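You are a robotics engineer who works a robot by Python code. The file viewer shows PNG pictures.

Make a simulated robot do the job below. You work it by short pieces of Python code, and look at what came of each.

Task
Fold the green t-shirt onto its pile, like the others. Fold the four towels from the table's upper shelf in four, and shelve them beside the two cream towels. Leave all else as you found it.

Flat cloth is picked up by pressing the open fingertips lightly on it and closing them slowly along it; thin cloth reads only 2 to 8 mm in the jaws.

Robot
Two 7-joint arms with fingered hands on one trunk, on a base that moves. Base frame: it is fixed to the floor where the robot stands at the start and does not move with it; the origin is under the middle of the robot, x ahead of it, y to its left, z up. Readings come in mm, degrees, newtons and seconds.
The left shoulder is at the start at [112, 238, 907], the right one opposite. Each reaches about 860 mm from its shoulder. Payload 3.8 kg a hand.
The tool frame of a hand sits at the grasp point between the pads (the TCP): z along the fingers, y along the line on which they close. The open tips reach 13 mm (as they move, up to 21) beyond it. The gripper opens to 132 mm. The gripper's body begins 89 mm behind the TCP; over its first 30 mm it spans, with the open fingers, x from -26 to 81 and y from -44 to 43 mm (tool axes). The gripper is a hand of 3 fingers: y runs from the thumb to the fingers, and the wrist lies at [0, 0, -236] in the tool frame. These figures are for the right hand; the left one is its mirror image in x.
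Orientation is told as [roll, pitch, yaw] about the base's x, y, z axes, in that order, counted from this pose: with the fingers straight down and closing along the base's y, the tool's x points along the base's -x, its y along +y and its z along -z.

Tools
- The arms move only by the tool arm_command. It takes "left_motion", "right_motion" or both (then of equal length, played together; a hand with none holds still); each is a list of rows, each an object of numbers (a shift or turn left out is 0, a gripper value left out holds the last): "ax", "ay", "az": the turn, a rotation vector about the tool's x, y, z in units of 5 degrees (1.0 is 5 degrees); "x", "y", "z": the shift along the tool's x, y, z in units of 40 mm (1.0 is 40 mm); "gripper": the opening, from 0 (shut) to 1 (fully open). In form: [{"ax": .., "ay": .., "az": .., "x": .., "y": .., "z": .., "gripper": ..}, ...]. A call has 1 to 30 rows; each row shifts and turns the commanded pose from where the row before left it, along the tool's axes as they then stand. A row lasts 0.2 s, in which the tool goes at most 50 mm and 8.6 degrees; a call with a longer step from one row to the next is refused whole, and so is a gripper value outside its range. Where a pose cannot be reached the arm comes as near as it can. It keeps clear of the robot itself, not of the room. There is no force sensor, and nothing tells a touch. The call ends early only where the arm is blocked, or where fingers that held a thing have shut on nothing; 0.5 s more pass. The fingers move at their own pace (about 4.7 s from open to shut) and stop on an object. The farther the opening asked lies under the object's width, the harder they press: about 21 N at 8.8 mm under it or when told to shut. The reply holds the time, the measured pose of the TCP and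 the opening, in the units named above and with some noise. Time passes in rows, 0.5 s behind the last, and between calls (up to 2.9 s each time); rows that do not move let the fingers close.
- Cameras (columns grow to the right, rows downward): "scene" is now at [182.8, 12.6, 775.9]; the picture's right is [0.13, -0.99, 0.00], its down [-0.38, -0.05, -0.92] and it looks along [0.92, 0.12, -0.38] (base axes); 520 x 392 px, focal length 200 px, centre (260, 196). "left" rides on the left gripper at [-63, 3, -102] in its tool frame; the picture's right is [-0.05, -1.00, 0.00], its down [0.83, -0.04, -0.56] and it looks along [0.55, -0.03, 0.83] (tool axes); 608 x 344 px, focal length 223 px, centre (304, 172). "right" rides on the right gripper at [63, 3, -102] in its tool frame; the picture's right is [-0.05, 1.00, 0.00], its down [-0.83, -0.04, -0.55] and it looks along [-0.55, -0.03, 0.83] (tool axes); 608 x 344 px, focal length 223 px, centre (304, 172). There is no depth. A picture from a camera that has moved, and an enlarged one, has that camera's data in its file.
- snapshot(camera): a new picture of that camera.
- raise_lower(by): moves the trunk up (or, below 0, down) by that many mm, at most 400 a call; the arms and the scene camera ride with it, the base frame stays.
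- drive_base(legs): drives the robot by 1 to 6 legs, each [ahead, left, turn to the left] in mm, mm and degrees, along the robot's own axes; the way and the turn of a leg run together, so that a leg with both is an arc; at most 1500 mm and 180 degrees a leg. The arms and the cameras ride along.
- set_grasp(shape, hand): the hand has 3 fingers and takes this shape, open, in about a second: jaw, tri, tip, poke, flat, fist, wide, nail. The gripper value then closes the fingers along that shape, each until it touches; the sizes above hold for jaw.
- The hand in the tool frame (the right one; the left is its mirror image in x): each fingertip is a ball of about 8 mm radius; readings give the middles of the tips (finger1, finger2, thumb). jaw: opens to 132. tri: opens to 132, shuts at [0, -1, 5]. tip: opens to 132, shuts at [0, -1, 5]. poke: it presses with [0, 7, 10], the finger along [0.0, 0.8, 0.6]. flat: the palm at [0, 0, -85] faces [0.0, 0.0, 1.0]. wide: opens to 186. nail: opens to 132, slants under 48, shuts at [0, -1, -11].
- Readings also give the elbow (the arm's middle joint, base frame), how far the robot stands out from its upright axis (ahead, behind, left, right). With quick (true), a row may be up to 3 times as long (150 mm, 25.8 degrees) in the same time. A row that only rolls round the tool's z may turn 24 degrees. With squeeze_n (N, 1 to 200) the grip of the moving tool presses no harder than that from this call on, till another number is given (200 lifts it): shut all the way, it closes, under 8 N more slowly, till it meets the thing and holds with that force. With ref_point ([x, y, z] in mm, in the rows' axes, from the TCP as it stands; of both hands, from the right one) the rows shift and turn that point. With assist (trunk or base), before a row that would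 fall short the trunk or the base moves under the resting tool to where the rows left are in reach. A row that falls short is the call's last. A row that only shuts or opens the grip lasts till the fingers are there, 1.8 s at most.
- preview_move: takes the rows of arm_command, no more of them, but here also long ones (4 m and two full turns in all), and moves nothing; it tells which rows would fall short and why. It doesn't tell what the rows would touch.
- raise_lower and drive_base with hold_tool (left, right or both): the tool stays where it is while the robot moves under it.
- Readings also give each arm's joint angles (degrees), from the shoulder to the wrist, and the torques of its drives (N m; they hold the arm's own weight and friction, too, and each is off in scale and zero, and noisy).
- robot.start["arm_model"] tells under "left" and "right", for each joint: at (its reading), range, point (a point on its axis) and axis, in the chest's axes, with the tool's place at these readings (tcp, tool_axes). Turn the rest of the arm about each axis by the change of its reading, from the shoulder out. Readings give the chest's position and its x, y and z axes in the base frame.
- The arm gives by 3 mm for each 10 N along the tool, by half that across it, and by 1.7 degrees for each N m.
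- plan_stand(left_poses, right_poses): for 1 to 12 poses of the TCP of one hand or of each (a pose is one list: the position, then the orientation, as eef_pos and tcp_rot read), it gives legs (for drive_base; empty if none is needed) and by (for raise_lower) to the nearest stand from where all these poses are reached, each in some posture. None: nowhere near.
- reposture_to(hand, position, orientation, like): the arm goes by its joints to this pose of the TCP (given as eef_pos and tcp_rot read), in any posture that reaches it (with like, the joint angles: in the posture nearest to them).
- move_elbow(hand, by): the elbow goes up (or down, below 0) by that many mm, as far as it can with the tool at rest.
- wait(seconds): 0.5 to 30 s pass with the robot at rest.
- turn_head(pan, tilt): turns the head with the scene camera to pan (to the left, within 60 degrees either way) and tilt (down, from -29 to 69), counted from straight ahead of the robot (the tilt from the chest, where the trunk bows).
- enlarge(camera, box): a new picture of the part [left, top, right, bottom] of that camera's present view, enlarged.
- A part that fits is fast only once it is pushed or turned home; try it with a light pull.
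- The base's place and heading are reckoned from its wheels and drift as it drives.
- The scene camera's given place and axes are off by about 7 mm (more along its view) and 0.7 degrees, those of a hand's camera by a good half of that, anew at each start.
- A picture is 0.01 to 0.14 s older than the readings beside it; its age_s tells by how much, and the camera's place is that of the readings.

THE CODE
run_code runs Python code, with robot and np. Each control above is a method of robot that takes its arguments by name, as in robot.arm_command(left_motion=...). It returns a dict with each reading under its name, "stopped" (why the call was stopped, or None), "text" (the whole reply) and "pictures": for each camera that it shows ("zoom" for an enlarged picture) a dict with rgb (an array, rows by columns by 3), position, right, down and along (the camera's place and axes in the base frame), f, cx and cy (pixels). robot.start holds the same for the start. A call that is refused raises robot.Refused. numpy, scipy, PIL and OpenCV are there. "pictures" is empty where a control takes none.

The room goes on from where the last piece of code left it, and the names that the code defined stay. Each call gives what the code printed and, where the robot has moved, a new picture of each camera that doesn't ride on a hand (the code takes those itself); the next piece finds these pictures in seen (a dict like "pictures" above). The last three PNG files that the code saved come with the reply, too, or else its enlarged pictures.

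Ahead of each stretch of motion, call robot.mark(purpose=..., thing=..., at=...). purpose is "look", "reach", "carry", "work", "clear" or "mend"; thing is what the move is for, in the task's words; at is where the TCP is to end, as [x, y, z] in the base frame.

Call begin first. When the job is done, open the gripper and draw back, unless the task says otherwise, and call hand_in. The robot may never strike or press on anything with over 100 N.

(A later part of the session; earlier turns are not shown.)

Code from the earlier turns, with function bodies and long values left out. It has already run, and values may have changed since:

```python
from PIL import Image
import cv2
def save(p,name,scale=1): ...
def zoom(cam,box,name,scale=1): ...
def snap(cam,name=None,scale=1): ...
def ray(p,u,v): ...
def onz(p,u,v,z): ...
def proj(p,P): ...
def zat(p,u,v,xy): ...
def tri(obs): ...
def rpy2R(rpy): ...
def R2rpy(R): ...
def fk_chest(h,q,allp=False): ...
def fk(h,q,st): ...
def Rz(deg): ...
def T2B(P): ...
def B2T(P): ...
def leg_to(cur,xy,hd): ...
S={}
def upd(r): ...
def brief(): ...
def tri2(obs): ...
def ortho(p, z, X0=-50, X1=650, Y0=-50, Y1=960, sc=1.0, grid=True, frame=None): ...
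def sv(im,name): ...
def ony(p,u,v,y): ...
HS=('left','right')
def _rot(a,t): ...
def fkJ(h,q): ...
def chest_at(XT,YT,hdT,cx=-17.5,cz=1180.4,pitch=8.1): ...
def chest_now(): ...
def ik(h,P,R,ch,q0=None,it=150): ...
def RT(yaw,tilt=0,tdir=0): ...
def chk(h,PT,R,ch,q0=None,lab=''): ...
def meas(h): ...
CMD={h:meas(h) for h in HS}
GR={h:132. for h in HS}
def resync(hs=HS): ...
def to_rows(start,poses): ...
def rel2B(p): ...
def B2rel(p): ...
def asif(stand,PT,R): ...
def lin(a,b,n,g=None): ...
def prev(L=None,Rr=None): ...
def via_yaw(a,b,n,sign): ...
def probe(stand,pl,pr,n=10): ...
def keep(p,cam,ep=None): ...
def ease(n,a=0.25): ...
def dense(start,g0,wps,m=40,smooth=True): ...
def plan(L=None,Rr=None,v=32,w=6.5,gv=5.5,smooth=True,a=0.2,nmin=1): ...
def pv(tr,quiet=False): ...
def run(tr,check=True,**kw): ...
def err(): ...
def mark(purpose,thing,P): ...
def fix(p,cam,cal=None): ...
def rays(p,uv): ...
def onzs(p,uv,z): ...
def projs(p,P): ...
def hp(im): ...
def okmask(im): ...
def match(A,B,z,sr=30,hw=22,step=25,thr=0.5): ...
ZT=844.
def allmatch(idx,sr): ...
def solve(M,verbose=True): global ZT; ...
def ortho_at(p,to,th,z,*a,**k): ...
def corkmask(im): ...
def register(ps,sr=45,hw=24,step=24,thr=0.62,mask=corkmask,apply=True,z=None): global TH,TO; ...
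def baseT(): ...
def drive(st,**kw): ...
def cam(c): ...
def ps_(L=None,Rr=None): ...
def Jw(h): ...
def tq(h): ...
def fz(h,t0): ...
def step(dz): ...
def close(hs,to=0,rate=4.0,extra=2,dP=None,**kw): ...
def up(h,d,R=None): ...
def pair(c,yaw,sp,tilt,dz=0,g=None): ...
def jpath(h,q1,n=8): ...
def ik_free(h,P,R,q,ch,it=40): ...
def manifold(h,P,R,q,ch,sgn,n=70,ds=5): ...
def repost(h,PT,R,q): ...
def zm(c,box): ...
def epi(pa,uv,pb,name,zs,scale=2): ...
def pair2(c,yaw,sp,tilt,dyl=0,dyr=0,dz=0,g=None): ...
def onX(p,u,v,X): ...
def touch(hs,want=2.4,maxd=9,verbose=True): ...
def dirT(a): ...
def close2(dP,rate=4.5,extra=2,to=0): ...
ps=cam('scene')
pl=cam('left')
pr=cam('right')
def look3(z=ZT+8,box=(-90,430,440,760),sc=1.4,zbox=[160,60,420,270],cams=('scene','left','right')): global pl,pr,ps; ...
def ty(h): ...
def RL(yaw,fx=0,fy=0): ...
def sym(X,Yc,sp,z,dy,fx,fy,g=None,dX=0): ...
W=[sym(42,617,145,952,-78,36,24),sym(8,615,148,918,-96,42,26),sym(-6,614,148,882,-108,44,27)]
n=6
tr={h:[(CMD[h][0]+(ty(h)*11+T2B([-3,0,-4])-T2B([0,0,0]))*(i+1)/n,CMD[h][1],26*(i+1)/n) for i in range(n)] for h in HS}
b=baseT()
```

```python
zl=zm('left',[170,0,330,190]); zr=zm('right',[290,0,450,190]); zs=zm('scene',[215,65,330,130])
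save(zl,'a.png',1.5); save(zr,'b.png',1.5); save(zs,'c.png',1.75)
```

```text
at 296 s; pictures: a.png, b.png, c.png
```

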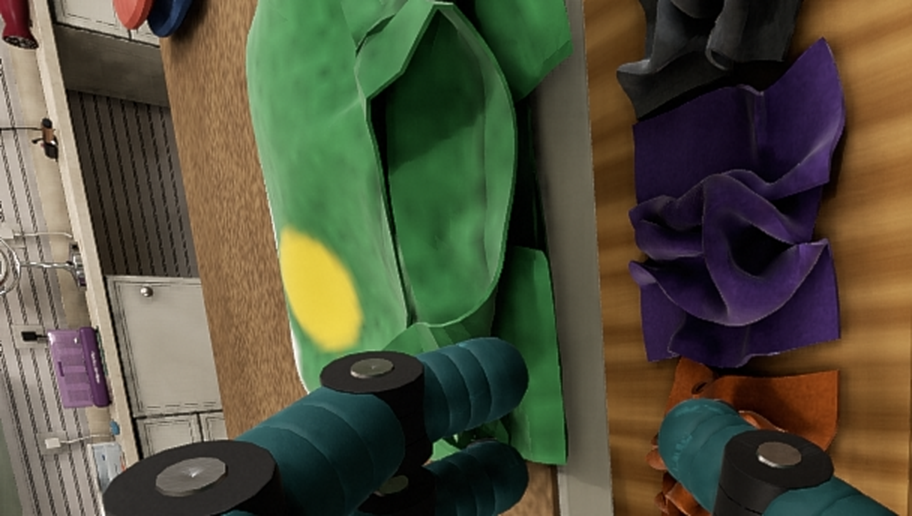

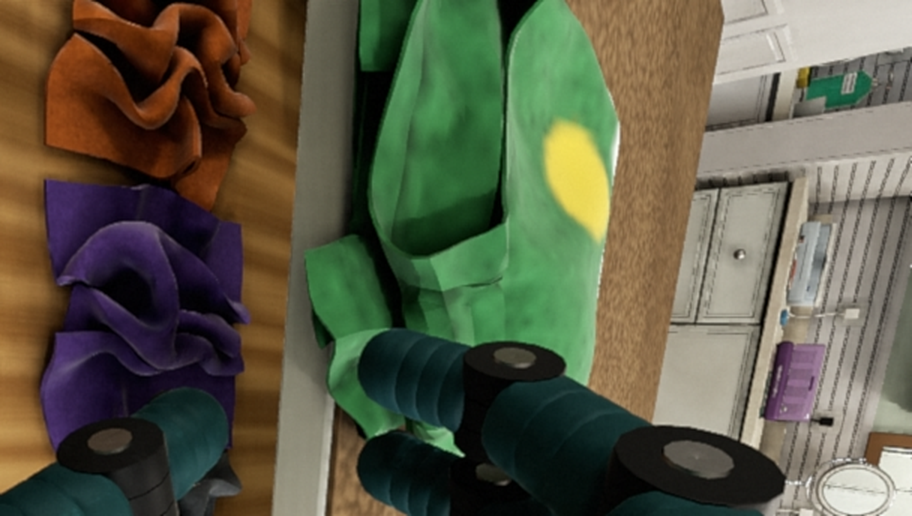

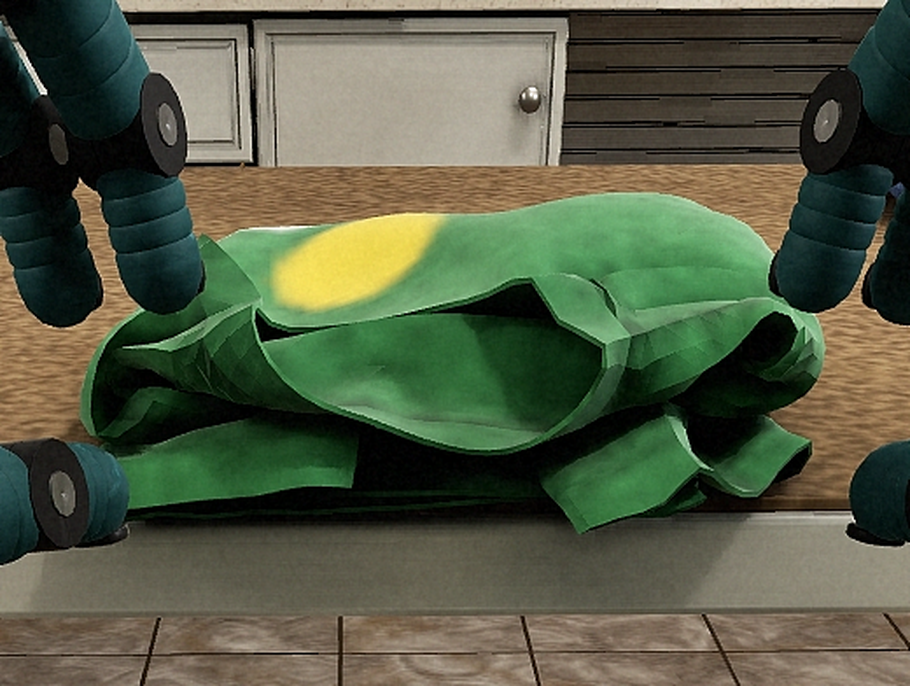

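```python
def T3(l=None,r=None,s=None,sl=1.5,sr=1.5,ss=1.75):
    o=[]
    if l: o.append((zl,l[0]/sl,l[1]/sl))
    if r: o.append((zr,r[0]/sr,r[1]/sr))
    if s: o.append((zs,s[0]/ss,s[1]/ss))
    P,e=tri2(o); return np.round(P,1),[tuple(map(float,x)) for x in e]
print('left flap inner corner',T3((544,250),(360,70),(352,487)))
print('right flap inner corner',T3((571,42),(304,252),(582,533)))
print('collar right tip',T3((438,3),(415,257),(604,345)))
print('collar front right',T3((371,98),(506,222),(532,279)))
print('left hem corner',T3((566,464),None,(112,515)))
print('yellow near',T3((340,350),(563,120),(285,305)))
print('yellow far',T3((285,228),(598,240),(440,214)))
print('table edge L',np.round(B2T(onz(zl,560/1.5,500/1.5,842))),np.round(B2T(onz(zl,557/1.5,470/1.5,842))),'R',np.round(B2T(onz(zr,332/1.5,420/1.5,842))),np.round(B2T(onz(zr,328/1.5,510/1.5,842))))
print('band bottom L',np.round(onX(zl,605/1.5,400/1.5,-20)),'R',np.round(onX(zr,280/1.5,400/1.5,-20)))
print('scene: edge',np.round(onX(zs,800/1.75,512/1.75,-20)),np.round(onX(zs,800/1.75,613/1.75,-20)))
for n,(u,v,X) in dict(lsh=(85,400,0),lsh_top=(150,310,0),rsh=(822,350,0),rsh_top=(780,305,0),collarmid=(480,452,-35),top=(630,193,110),topl=(270,228,110)).items(): print(n,np.round(onX(zs,u/1.75,v/1.75,X)))
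```

```text
left flap inner corner (array([-39.9, 637.4, 853. ]), [(3.7, -0.8), (0.8, 3.2), (-3.2, -3.3)])
right flap inner corner (array([-48.2, 585.7, 845.2]), [(5.1, -1.1), (2.0, 3.8), (-4.4, -2.7)])
collar right tip (array([-43.1, 583.9, 881.2]), [(3.7, -5.3), (5.6, 1.7), (-5.3, 2.9)])
collar front right (array([-16.2, 597.6, 890.4]), [(-2.1, -3.7), (-2.2, 2.4), (-5.2, -0.3)])
left hem corner (array([-27.6, 697.6, 842.3]), [(0.1, -9.0), (-10.6, -1.6)])
yellow near (array([ 74.2, 658.3, 871.7]), [(5.9, -3.4), (-0.2, 3.5), (-7.5, -8.1)])
yellow far (array([ 78.4, 613.1, 889.5]), [(-2.3, -1.5), (-1.4, 0.4), (-2.0, 0.9)])
table edge L [-22. 715. 842.] [-21. 705. 842.] R [-24. 537. 842.] [-21. 504. 842.]
band bottom L [-20. 684. 818.] R [-20. 541. 814.]
scene: edge [-20. 527. 840.] [-20. 523. 816.]
lsh [  0. 701. 861.]
lsh_top [  0. 684. 881.]
rsh [  0. 523. 872.]
rsh_top [  0. 535. 882.]
collarmid [-35. 607. 858.]
top [110. 556. 891.]
topl [110. 660. 882.]
at 296 s; pictures: none, as the robot has not moved
```

```python
P0,Rm=meas('left')
def toolpt(u,v,x):
    o,d=ray(pl,u/1.5,v/1.5); o=Rm.T@(o-P0); d=Rm.T@d
    return np.round((o+d*(x-o[0])/d[0])[1:],1)
for g,j1,j2,f1,f2 in [(2,(509,252),(620,310),(377,204),(280,256)),(26,(545,252),(659,317),(329,203),(229,262)),(40,(566,256),(679,323),(311,204),(209,266)),(100,(652,262),(732,342),(219,210),(132,284))]:
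    print(g,'thumb j1',toolpt(*j1,-9),'j2',toolpt(*j2,-11),' finger j1',toolpt(*f1,-21),'j2',toolpt(*f2,-23))
print(S['left_fingertips'])
```

```text
2 thumb j1 [-14.2 -21. ] j2 [-35.3 -45. ]  finger j1 [ 21.9 -19.9] j2 [ 34.3 -47.7]
26 thumb j1 [-24.7 -20. ] j2 [-43.3 -46.7]  finger j1 [ 33.8 -20.9] j2 [ 42.1 -50.3]
40 thumb j1 [-30.3 -21.5] j2 [-46.9 -48.2]  finger j1 [ 37.9 -22. ] j2 [ 44.7 -51.7]
100 thumb j1 [-54.7 -22.3] j2 [-55.2 -53. ]  finger j1 [ 57.3 -27.7] j2 [ 53.4 -57.3]
[[-10.7, 21.1, 4.9], [11.6, 20.9, 5.3], [0.1, -22.2, 3.4]]
at 296 s; pictures: none, as the robot has not moved
```

```python
def bythumb(PT,R,g): return (T2B(PT)-R@np.array([0,-(g/2+9),4.]),R,g)
RLs=RT(-115,62,-25); RRs=RT(-65,62,25)
pa=[(-66,833,68),(-38,836,68),(-31,843,64),(-28,849,60),(-21,852.5,56),(3,853,50)]
pb=[(-70,827,68),(-37,831,68),(-29,839,66),(-26,845,62),(-19,848.5,58),(5,849,52)]
L=[bythumb([x,672,z],RLs,g) for x,z,g in pa]; Rr=[bythumb([x,556,z],RRs,g) for x,z,g in pb]
mark('reach','green t-shirt',L[-1][0])
tr=plan(L[:2],Rr[:2],v=14,w=5)
if pv(tr):
    run(tr,check=False); err()
    look3(z=ZT+20,box=(-110,260,470,760),sc=2.0,zbox=[215,65,330,140])
```

```text
preview 12 rows ok
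left T [-21.8 665.4 875.6] meas-cmd [ 1.2  0.4 -0.2] [0.2 0.2 0.1] w 67.7 q [ 113.   51. -114.  118.    3.  -56.  117.]
right T [-21.6 562.8 871.2] meas-cmd [ 0.3 -0.2  0.4] [-0.   0.   0.1] w 67.7 q [ 83.  60. -80. 120.   6. -53.  86.]
at 299 s; pictures: scene, a.png, b.png, c.png
```

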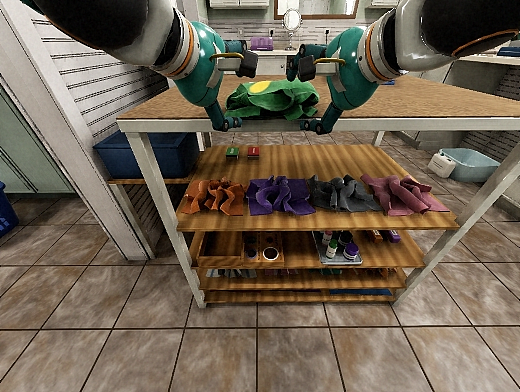

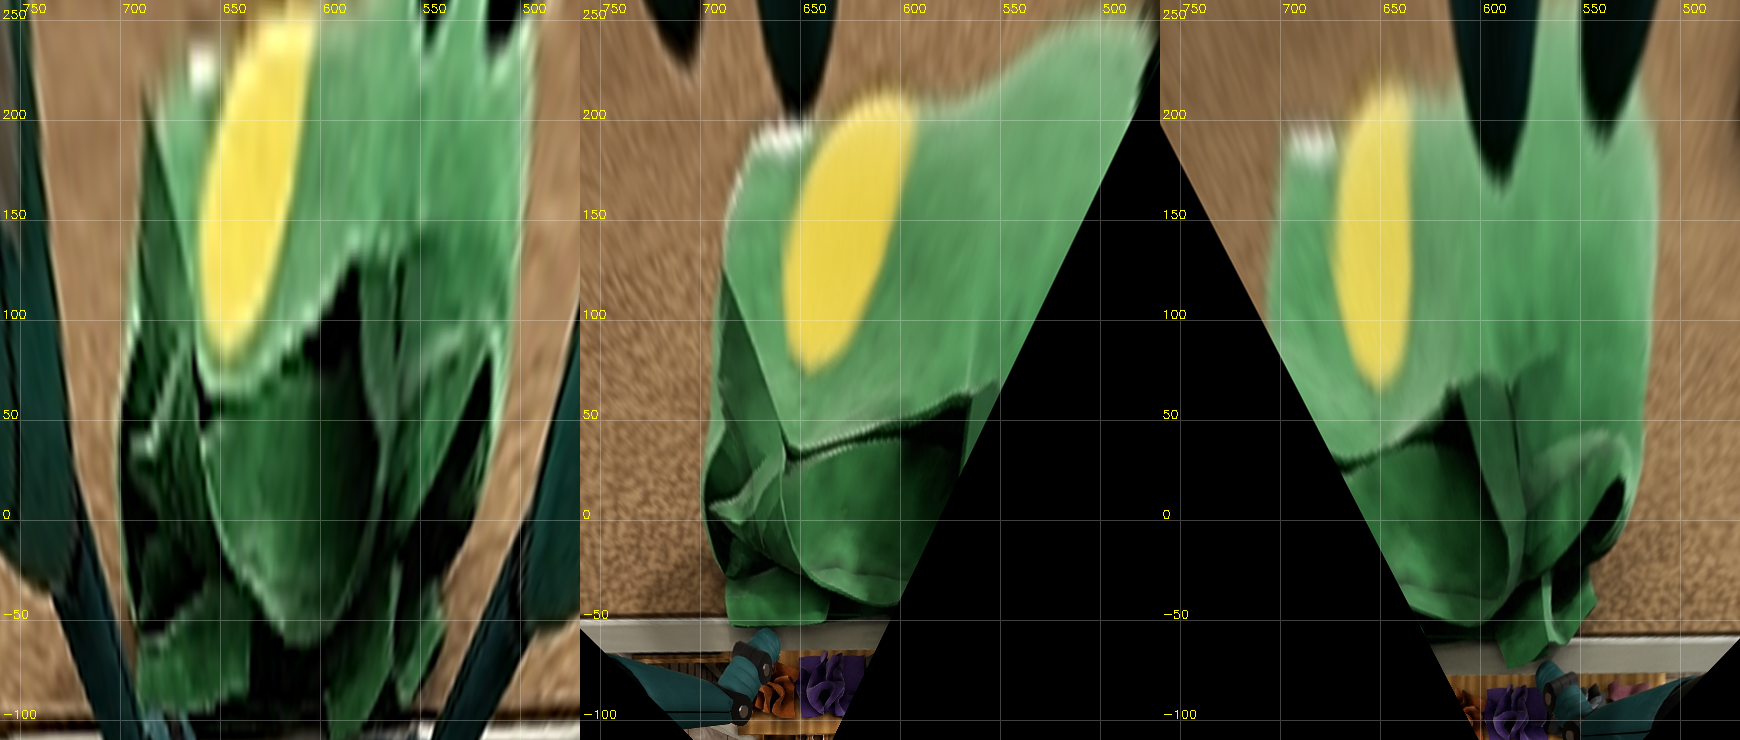

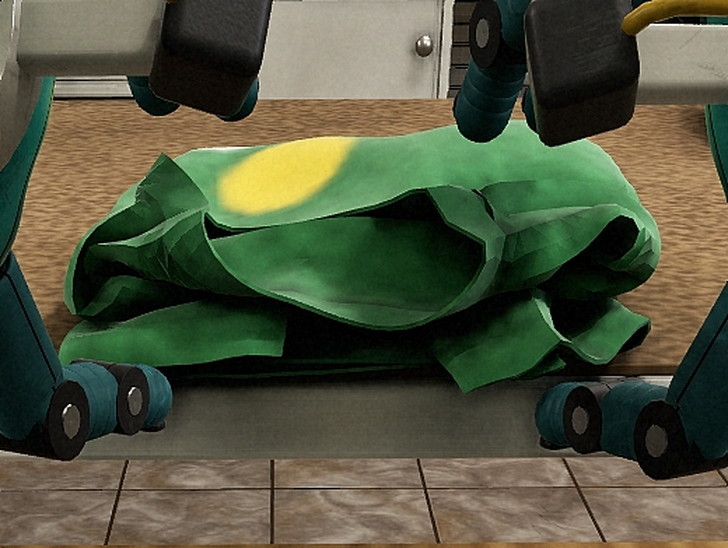

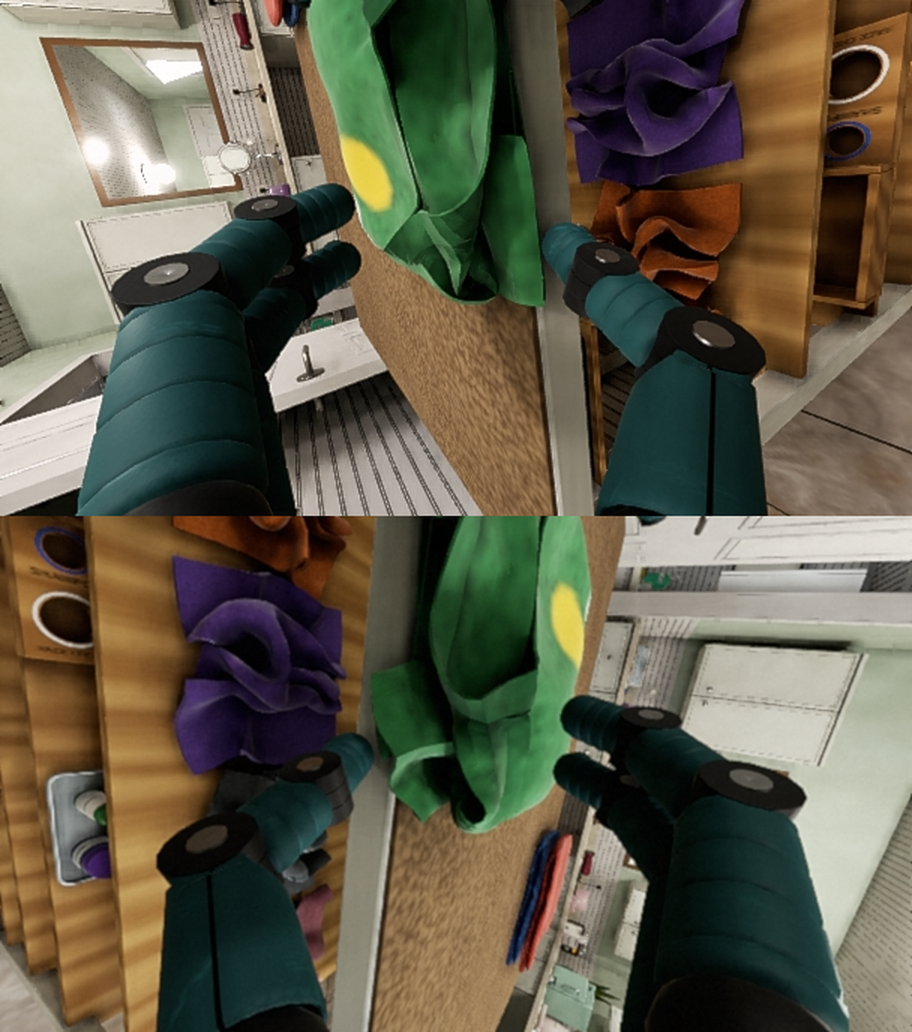

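```python
zs=zm('scene',[215,100,330,140]); 
im=np.array(Image.fromarray(zs['rgb'].astype('uint8')).resize((1040,784),Image.LANCZOS))
for h in HS:
    P,R=meas(h); c=P+R@np.array(S[h+'_fingertips'][2]); q=proj(zs,c)*2; print(h,np.round(B2T(c),1),q)
    cv2.circle(im,(int(q[0]),int(q[1])),int(8*zs['f']*2/np.dot(c-zs['position'],zs['along'])),(255,0,0),1)
for z in (830,835,840,845):
    a=proj(zs,T2B([-21,500,z]))*2;b=proj(zs,T2B([-21,720,z]))*2; cv2.line(im,tuple(map(int,a)),tuple(map(int,b)),(255,255,0),1)
sv(im,'a.png')
save(zm('left',[320,110,440,230]),'b.png',1.3); save(zm('right',[190,100,310,230]),'c.png',1.3)
```

```text
left [-37.1 671.9 835.6] [229.36 428.26]
right [-37.5 556.  831.8] [789.52 448.56]
at 299 s; pictures: a.png, b.png, c.png
```

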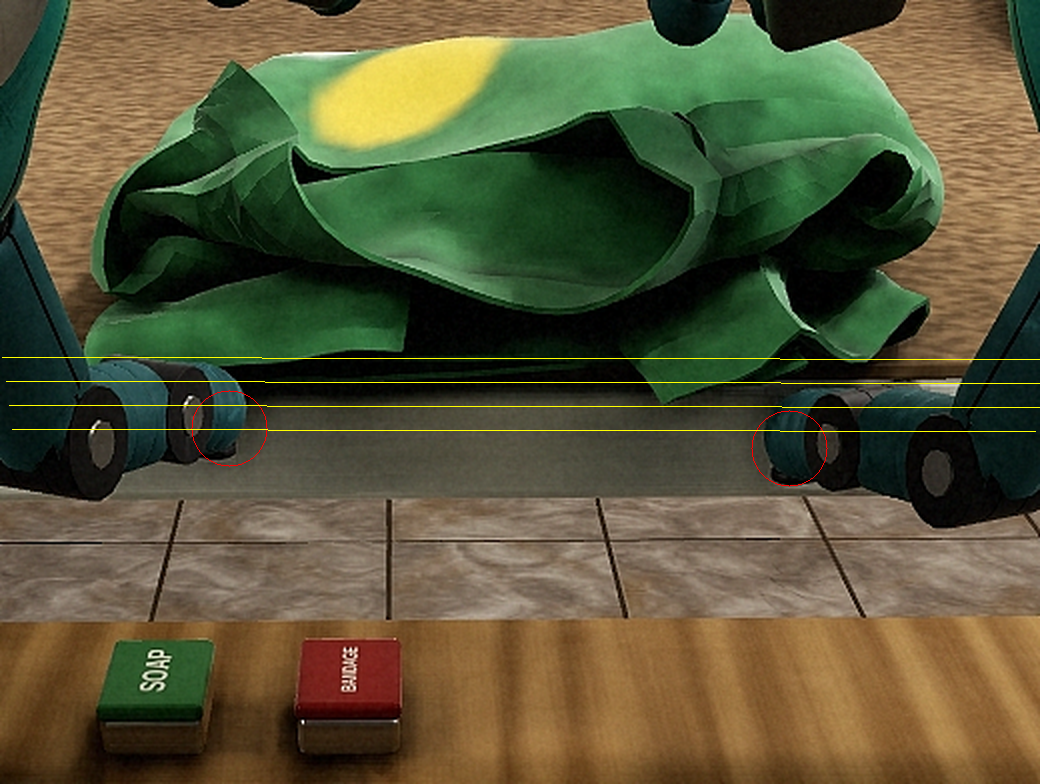

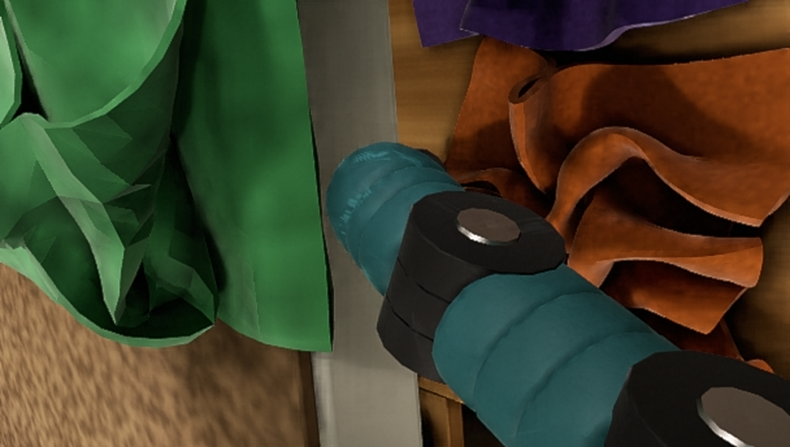

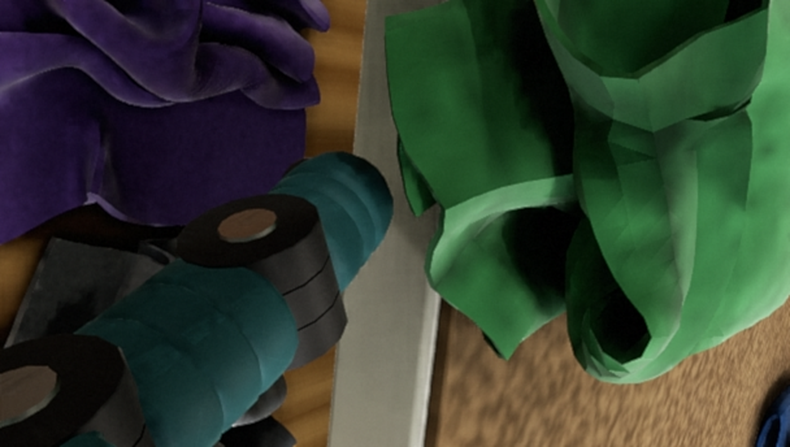

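```python
pa=[(-31,833.5,68),(-30,839,66),(-28,845,62),(-22,849,57),(3,849.5,50)]
pb=[(-30,832,68),(-29,839,66),(-27,844.5,63),(-21,848,59),(5,848.5,52)]
L=[bythumb([x,672,z],RLs,g) for x,z,g in pa]; Rr=[bythumb([x,557,z],RRs,g) for x,z,g in pb]
tr=plan(L,Rr,v=5,w=5,gv=3)
if pv(tr):
    run(tr,check=False); err()
    look3(z=ZT+20,box=(-110,260,470,760),sc=2.0,zbox=[215,65,330,140])
```

```text
preview 12 rows ok
left T [ 14.1 667.  880.1] meas-cmd [-0.1  0.3 -1.3] [0.2 0.2 0.1] w 49.6 q [ 114.   51. -114.  111.    4.  -48.  117.]
right T [ 16.5 562.6 880. ] meas-cmd [-0.2  0.2 -1.3] [-0.   0.   0.1] w 52.0 q [ 86.  59. -79. 112.  11. -47.  83.]
at 302 s; pictures: scene, a.png, b.png, c.png
```

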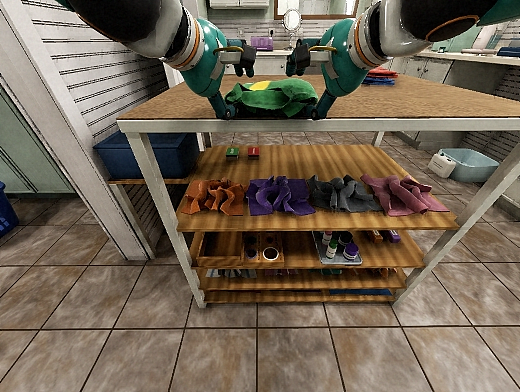

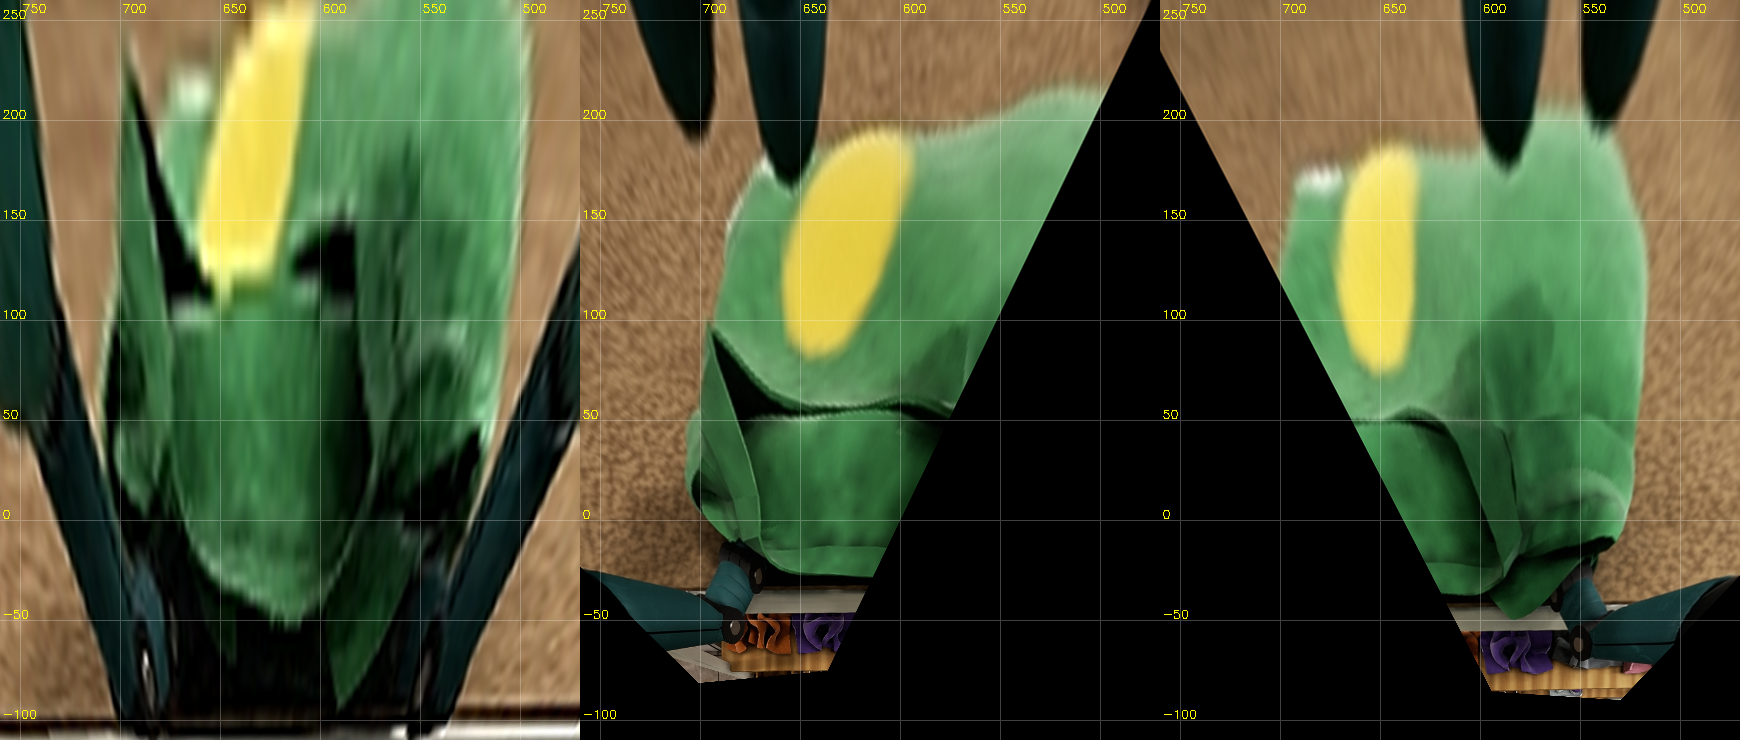

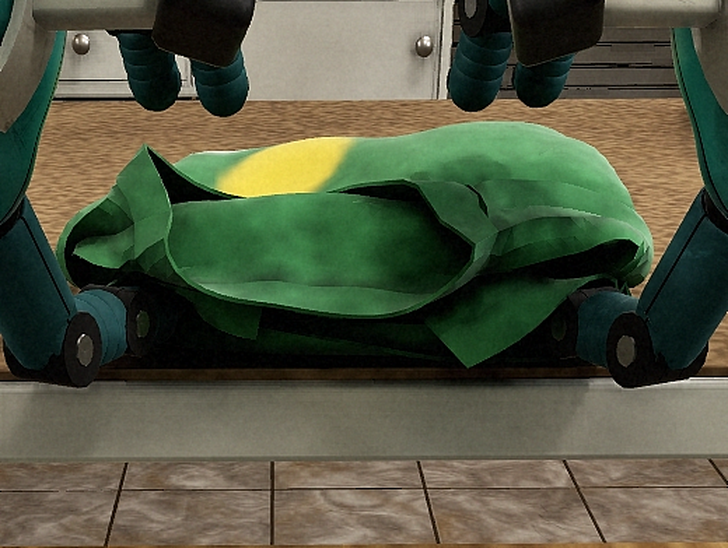

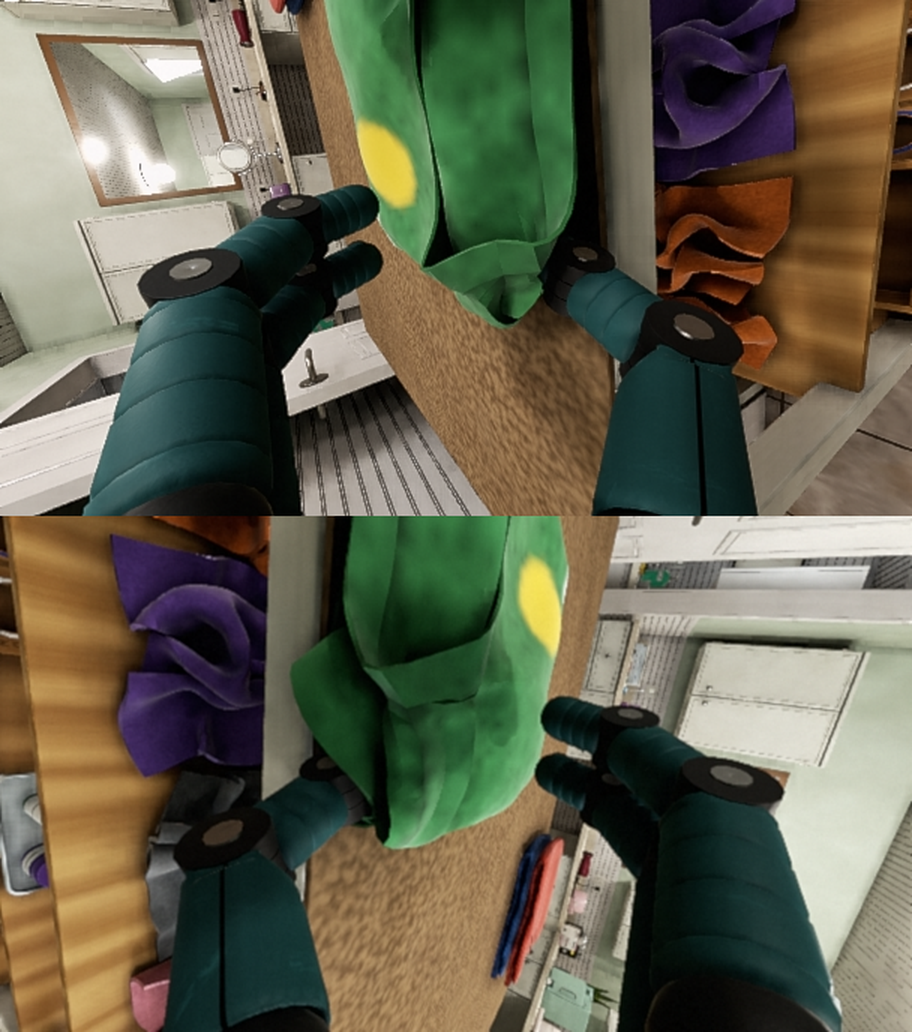

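```python
def bright(p,name,sc=1.4,g=0.55):
    a=(np.asarray(p['rgb'])/255.)**g*255
    im=Image.fromarray(a.astype('uint8')); im.resize((int(im.width*sc),int(im.height*sc)),Image.LANCZOS).save(name)
bright(zm('scene',[222,92,272,125]),'a.png',1.6); bright(zm('scene',[275,92,325,125]),'b.png',1.6)
a=zm('left',[310,130,420,230]); b=zm('right',[180,130,290,230])
im=(np.vstack([a['rgb'],b['rgb']])/255.)**0.6*255; sv(im.astype('uint8'),'c.png')
```

```text
at 302 s; pictures: a.png, b.png, c.png
```

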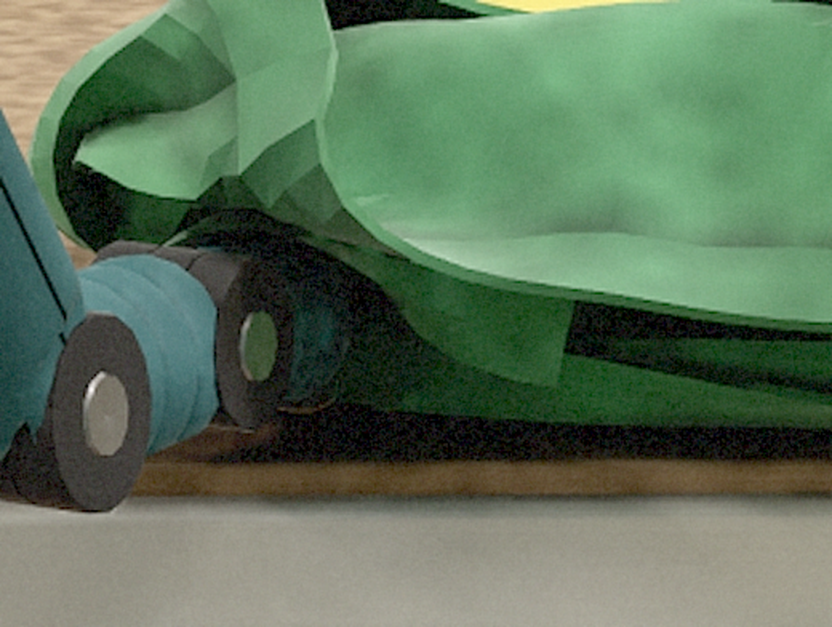

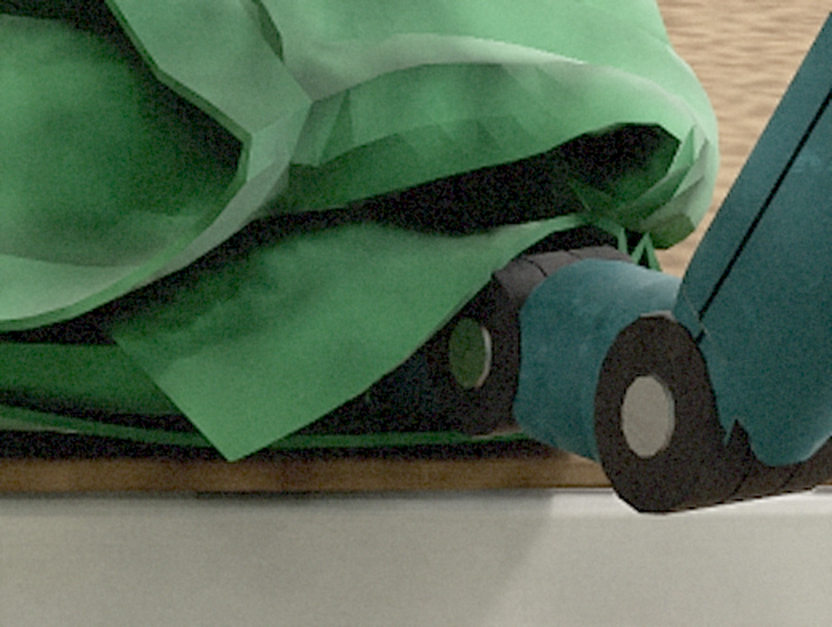

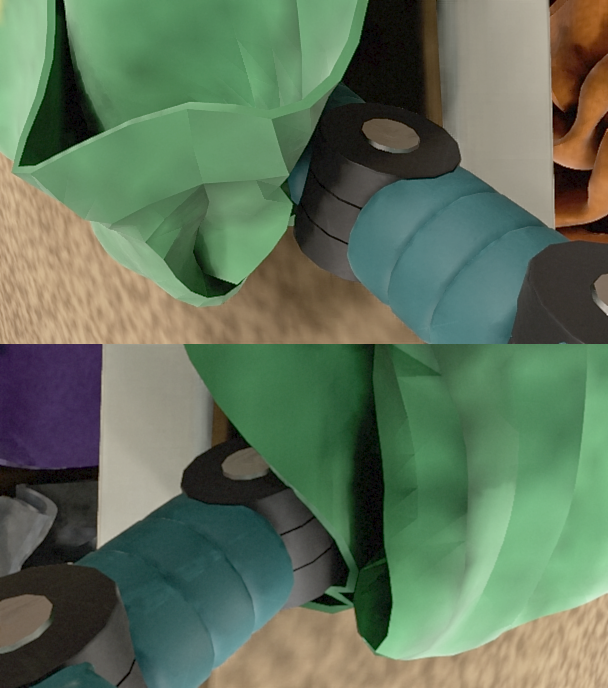

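```python
up3=np.array([0,0,1.])
close2({h:-ty(h)*(GR[h]/2-6)+T2B([4,0,0])-T2B([0,0,0]) for h in HS},rate=4.5); err()
mark('carry','green t-shirt',T2B([437,190,900]))
tr=plan([up('left',[-4,1,40])],[up('right',[-4,-1,40])],v=10)
r=run(tr); err()
look3(z=ZT+20,box=(-110,260,470,760),sc=2.0,zbox=[215,50,330,135]); bright(zm('scene',[215,50,330,135]),'b.png',1.7,0.65)
```

```text
left T [ 10.5 669.6 864.8] meas-cmd [ 0.3 -0.9  0.2] [0.1 0.3 0.1] w 10.2 q [ 112.   50. -114.  110.    2.  -49.  117.]
right T [ 12.9 559.7 863.2] meas-cmd [ 0.7  1.2 -0.4] [-0.   0.   0.1] w 8.8 q [ 83.  58. -79. 112.   8. -47.  84.]
left T [  6.8 670.4 903.9] meas-cmd [ 0.6 -1.1 -0.7] [0.2 0.2 0.1] w 9.2 q [ 118.   53. -114.  115.    7.  -49.  116.]
right T [  9.  558.2 902.9] meas-cmd [ 0.8  0.7 -0.7] [-0.1 -0.   0.1] w 8.5 q [ 88.  62. -79. 116.  14. -49.  83.]
at 308 s; pictures: scene, a.png, c.png, b.png
```

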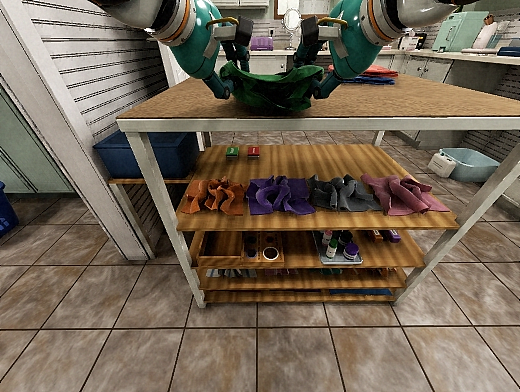

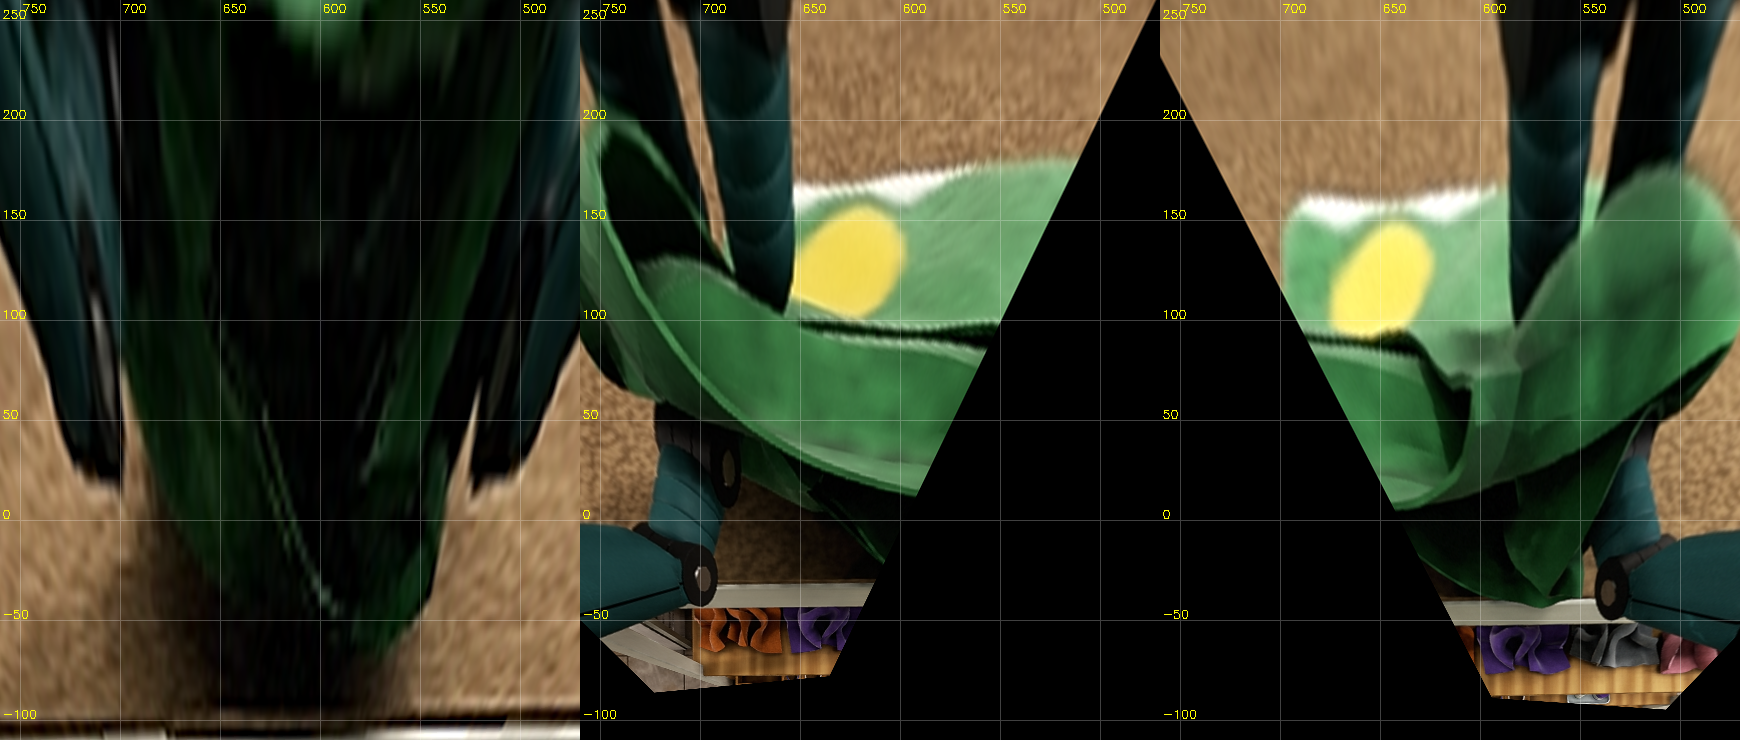

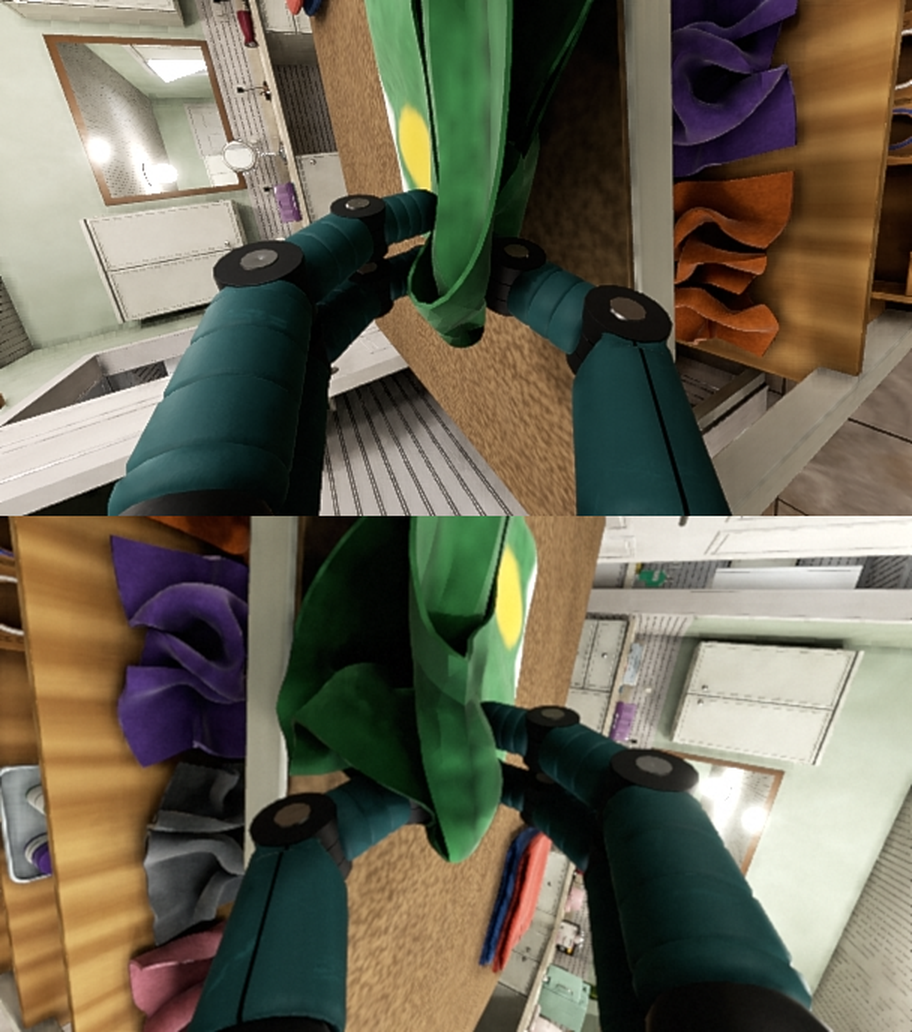

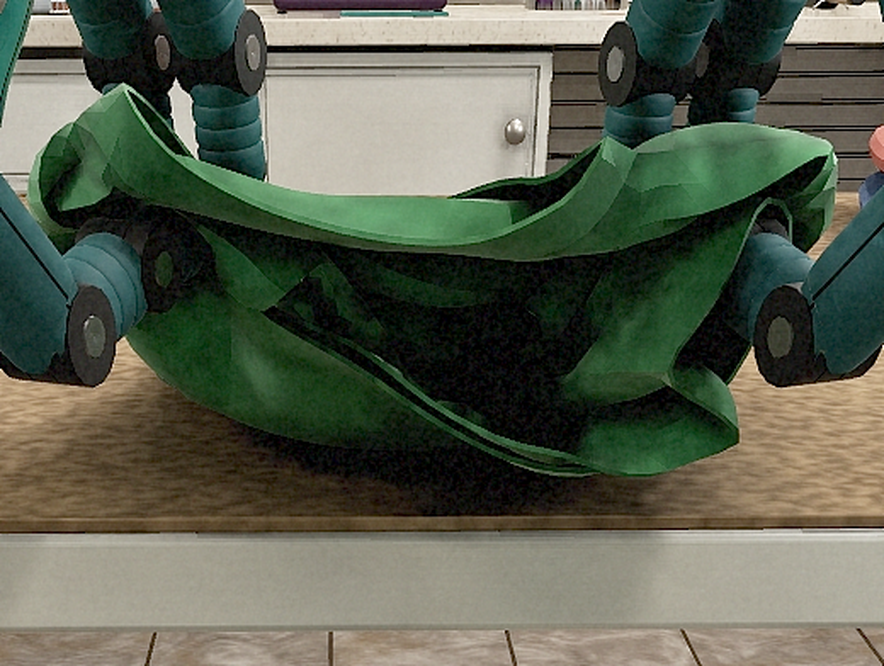

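```python
for u,v in [(447,180),(470,188),(510,205)]: print(np.round(B2T(onz(ps,u,v,0))))
RLh=RT(-115,55,-25); RRh=RT(-65,55,25)
L=[(T2B([14,672,960]),RLs,None),(T2B([22,674,1040]),RLh,None)]
Rr=[(T2B([16,556,960]),RRs,None),(T2B([23,554,1040]),RRh,None)]
tr=plan(L,Rr,v=16)
if pv(tr):
    r=run(tr,check=False)
    if not r['stopped']:
        r=upd(robot.raise_lower(by=55)); r=upd(robot.turn_head(pan=0,tilt=25)); resync()
    err()
    look3(z=ZT+20,box=(-110,260,470,760),sc=2.0,zbox=None); bright(zm('scene',[200,100,340,250]),'b.png',1.7,0.7)
```

```text
[ 1050. -1003.    -0.]
[  930. -1104.     0.]
[  714. -1221.    -0.]
preview 10 rows ok
left T [  23.   673.  1094.4] meas-cmd [0. 0. 0.] [0. 0. 0.] w 8.8 q [ 96.  54. -73. 102.  52. -53.  59.]
right T [  23.6  555.5 1093.9] meas-cmd [0. 0. 0.] [0. 0. 0.] w 8.2 q [ 78.  52. -49. 103.  50. -63.  44.]
at 313 s; pictures: scene, a.png, c.png, b.png
```

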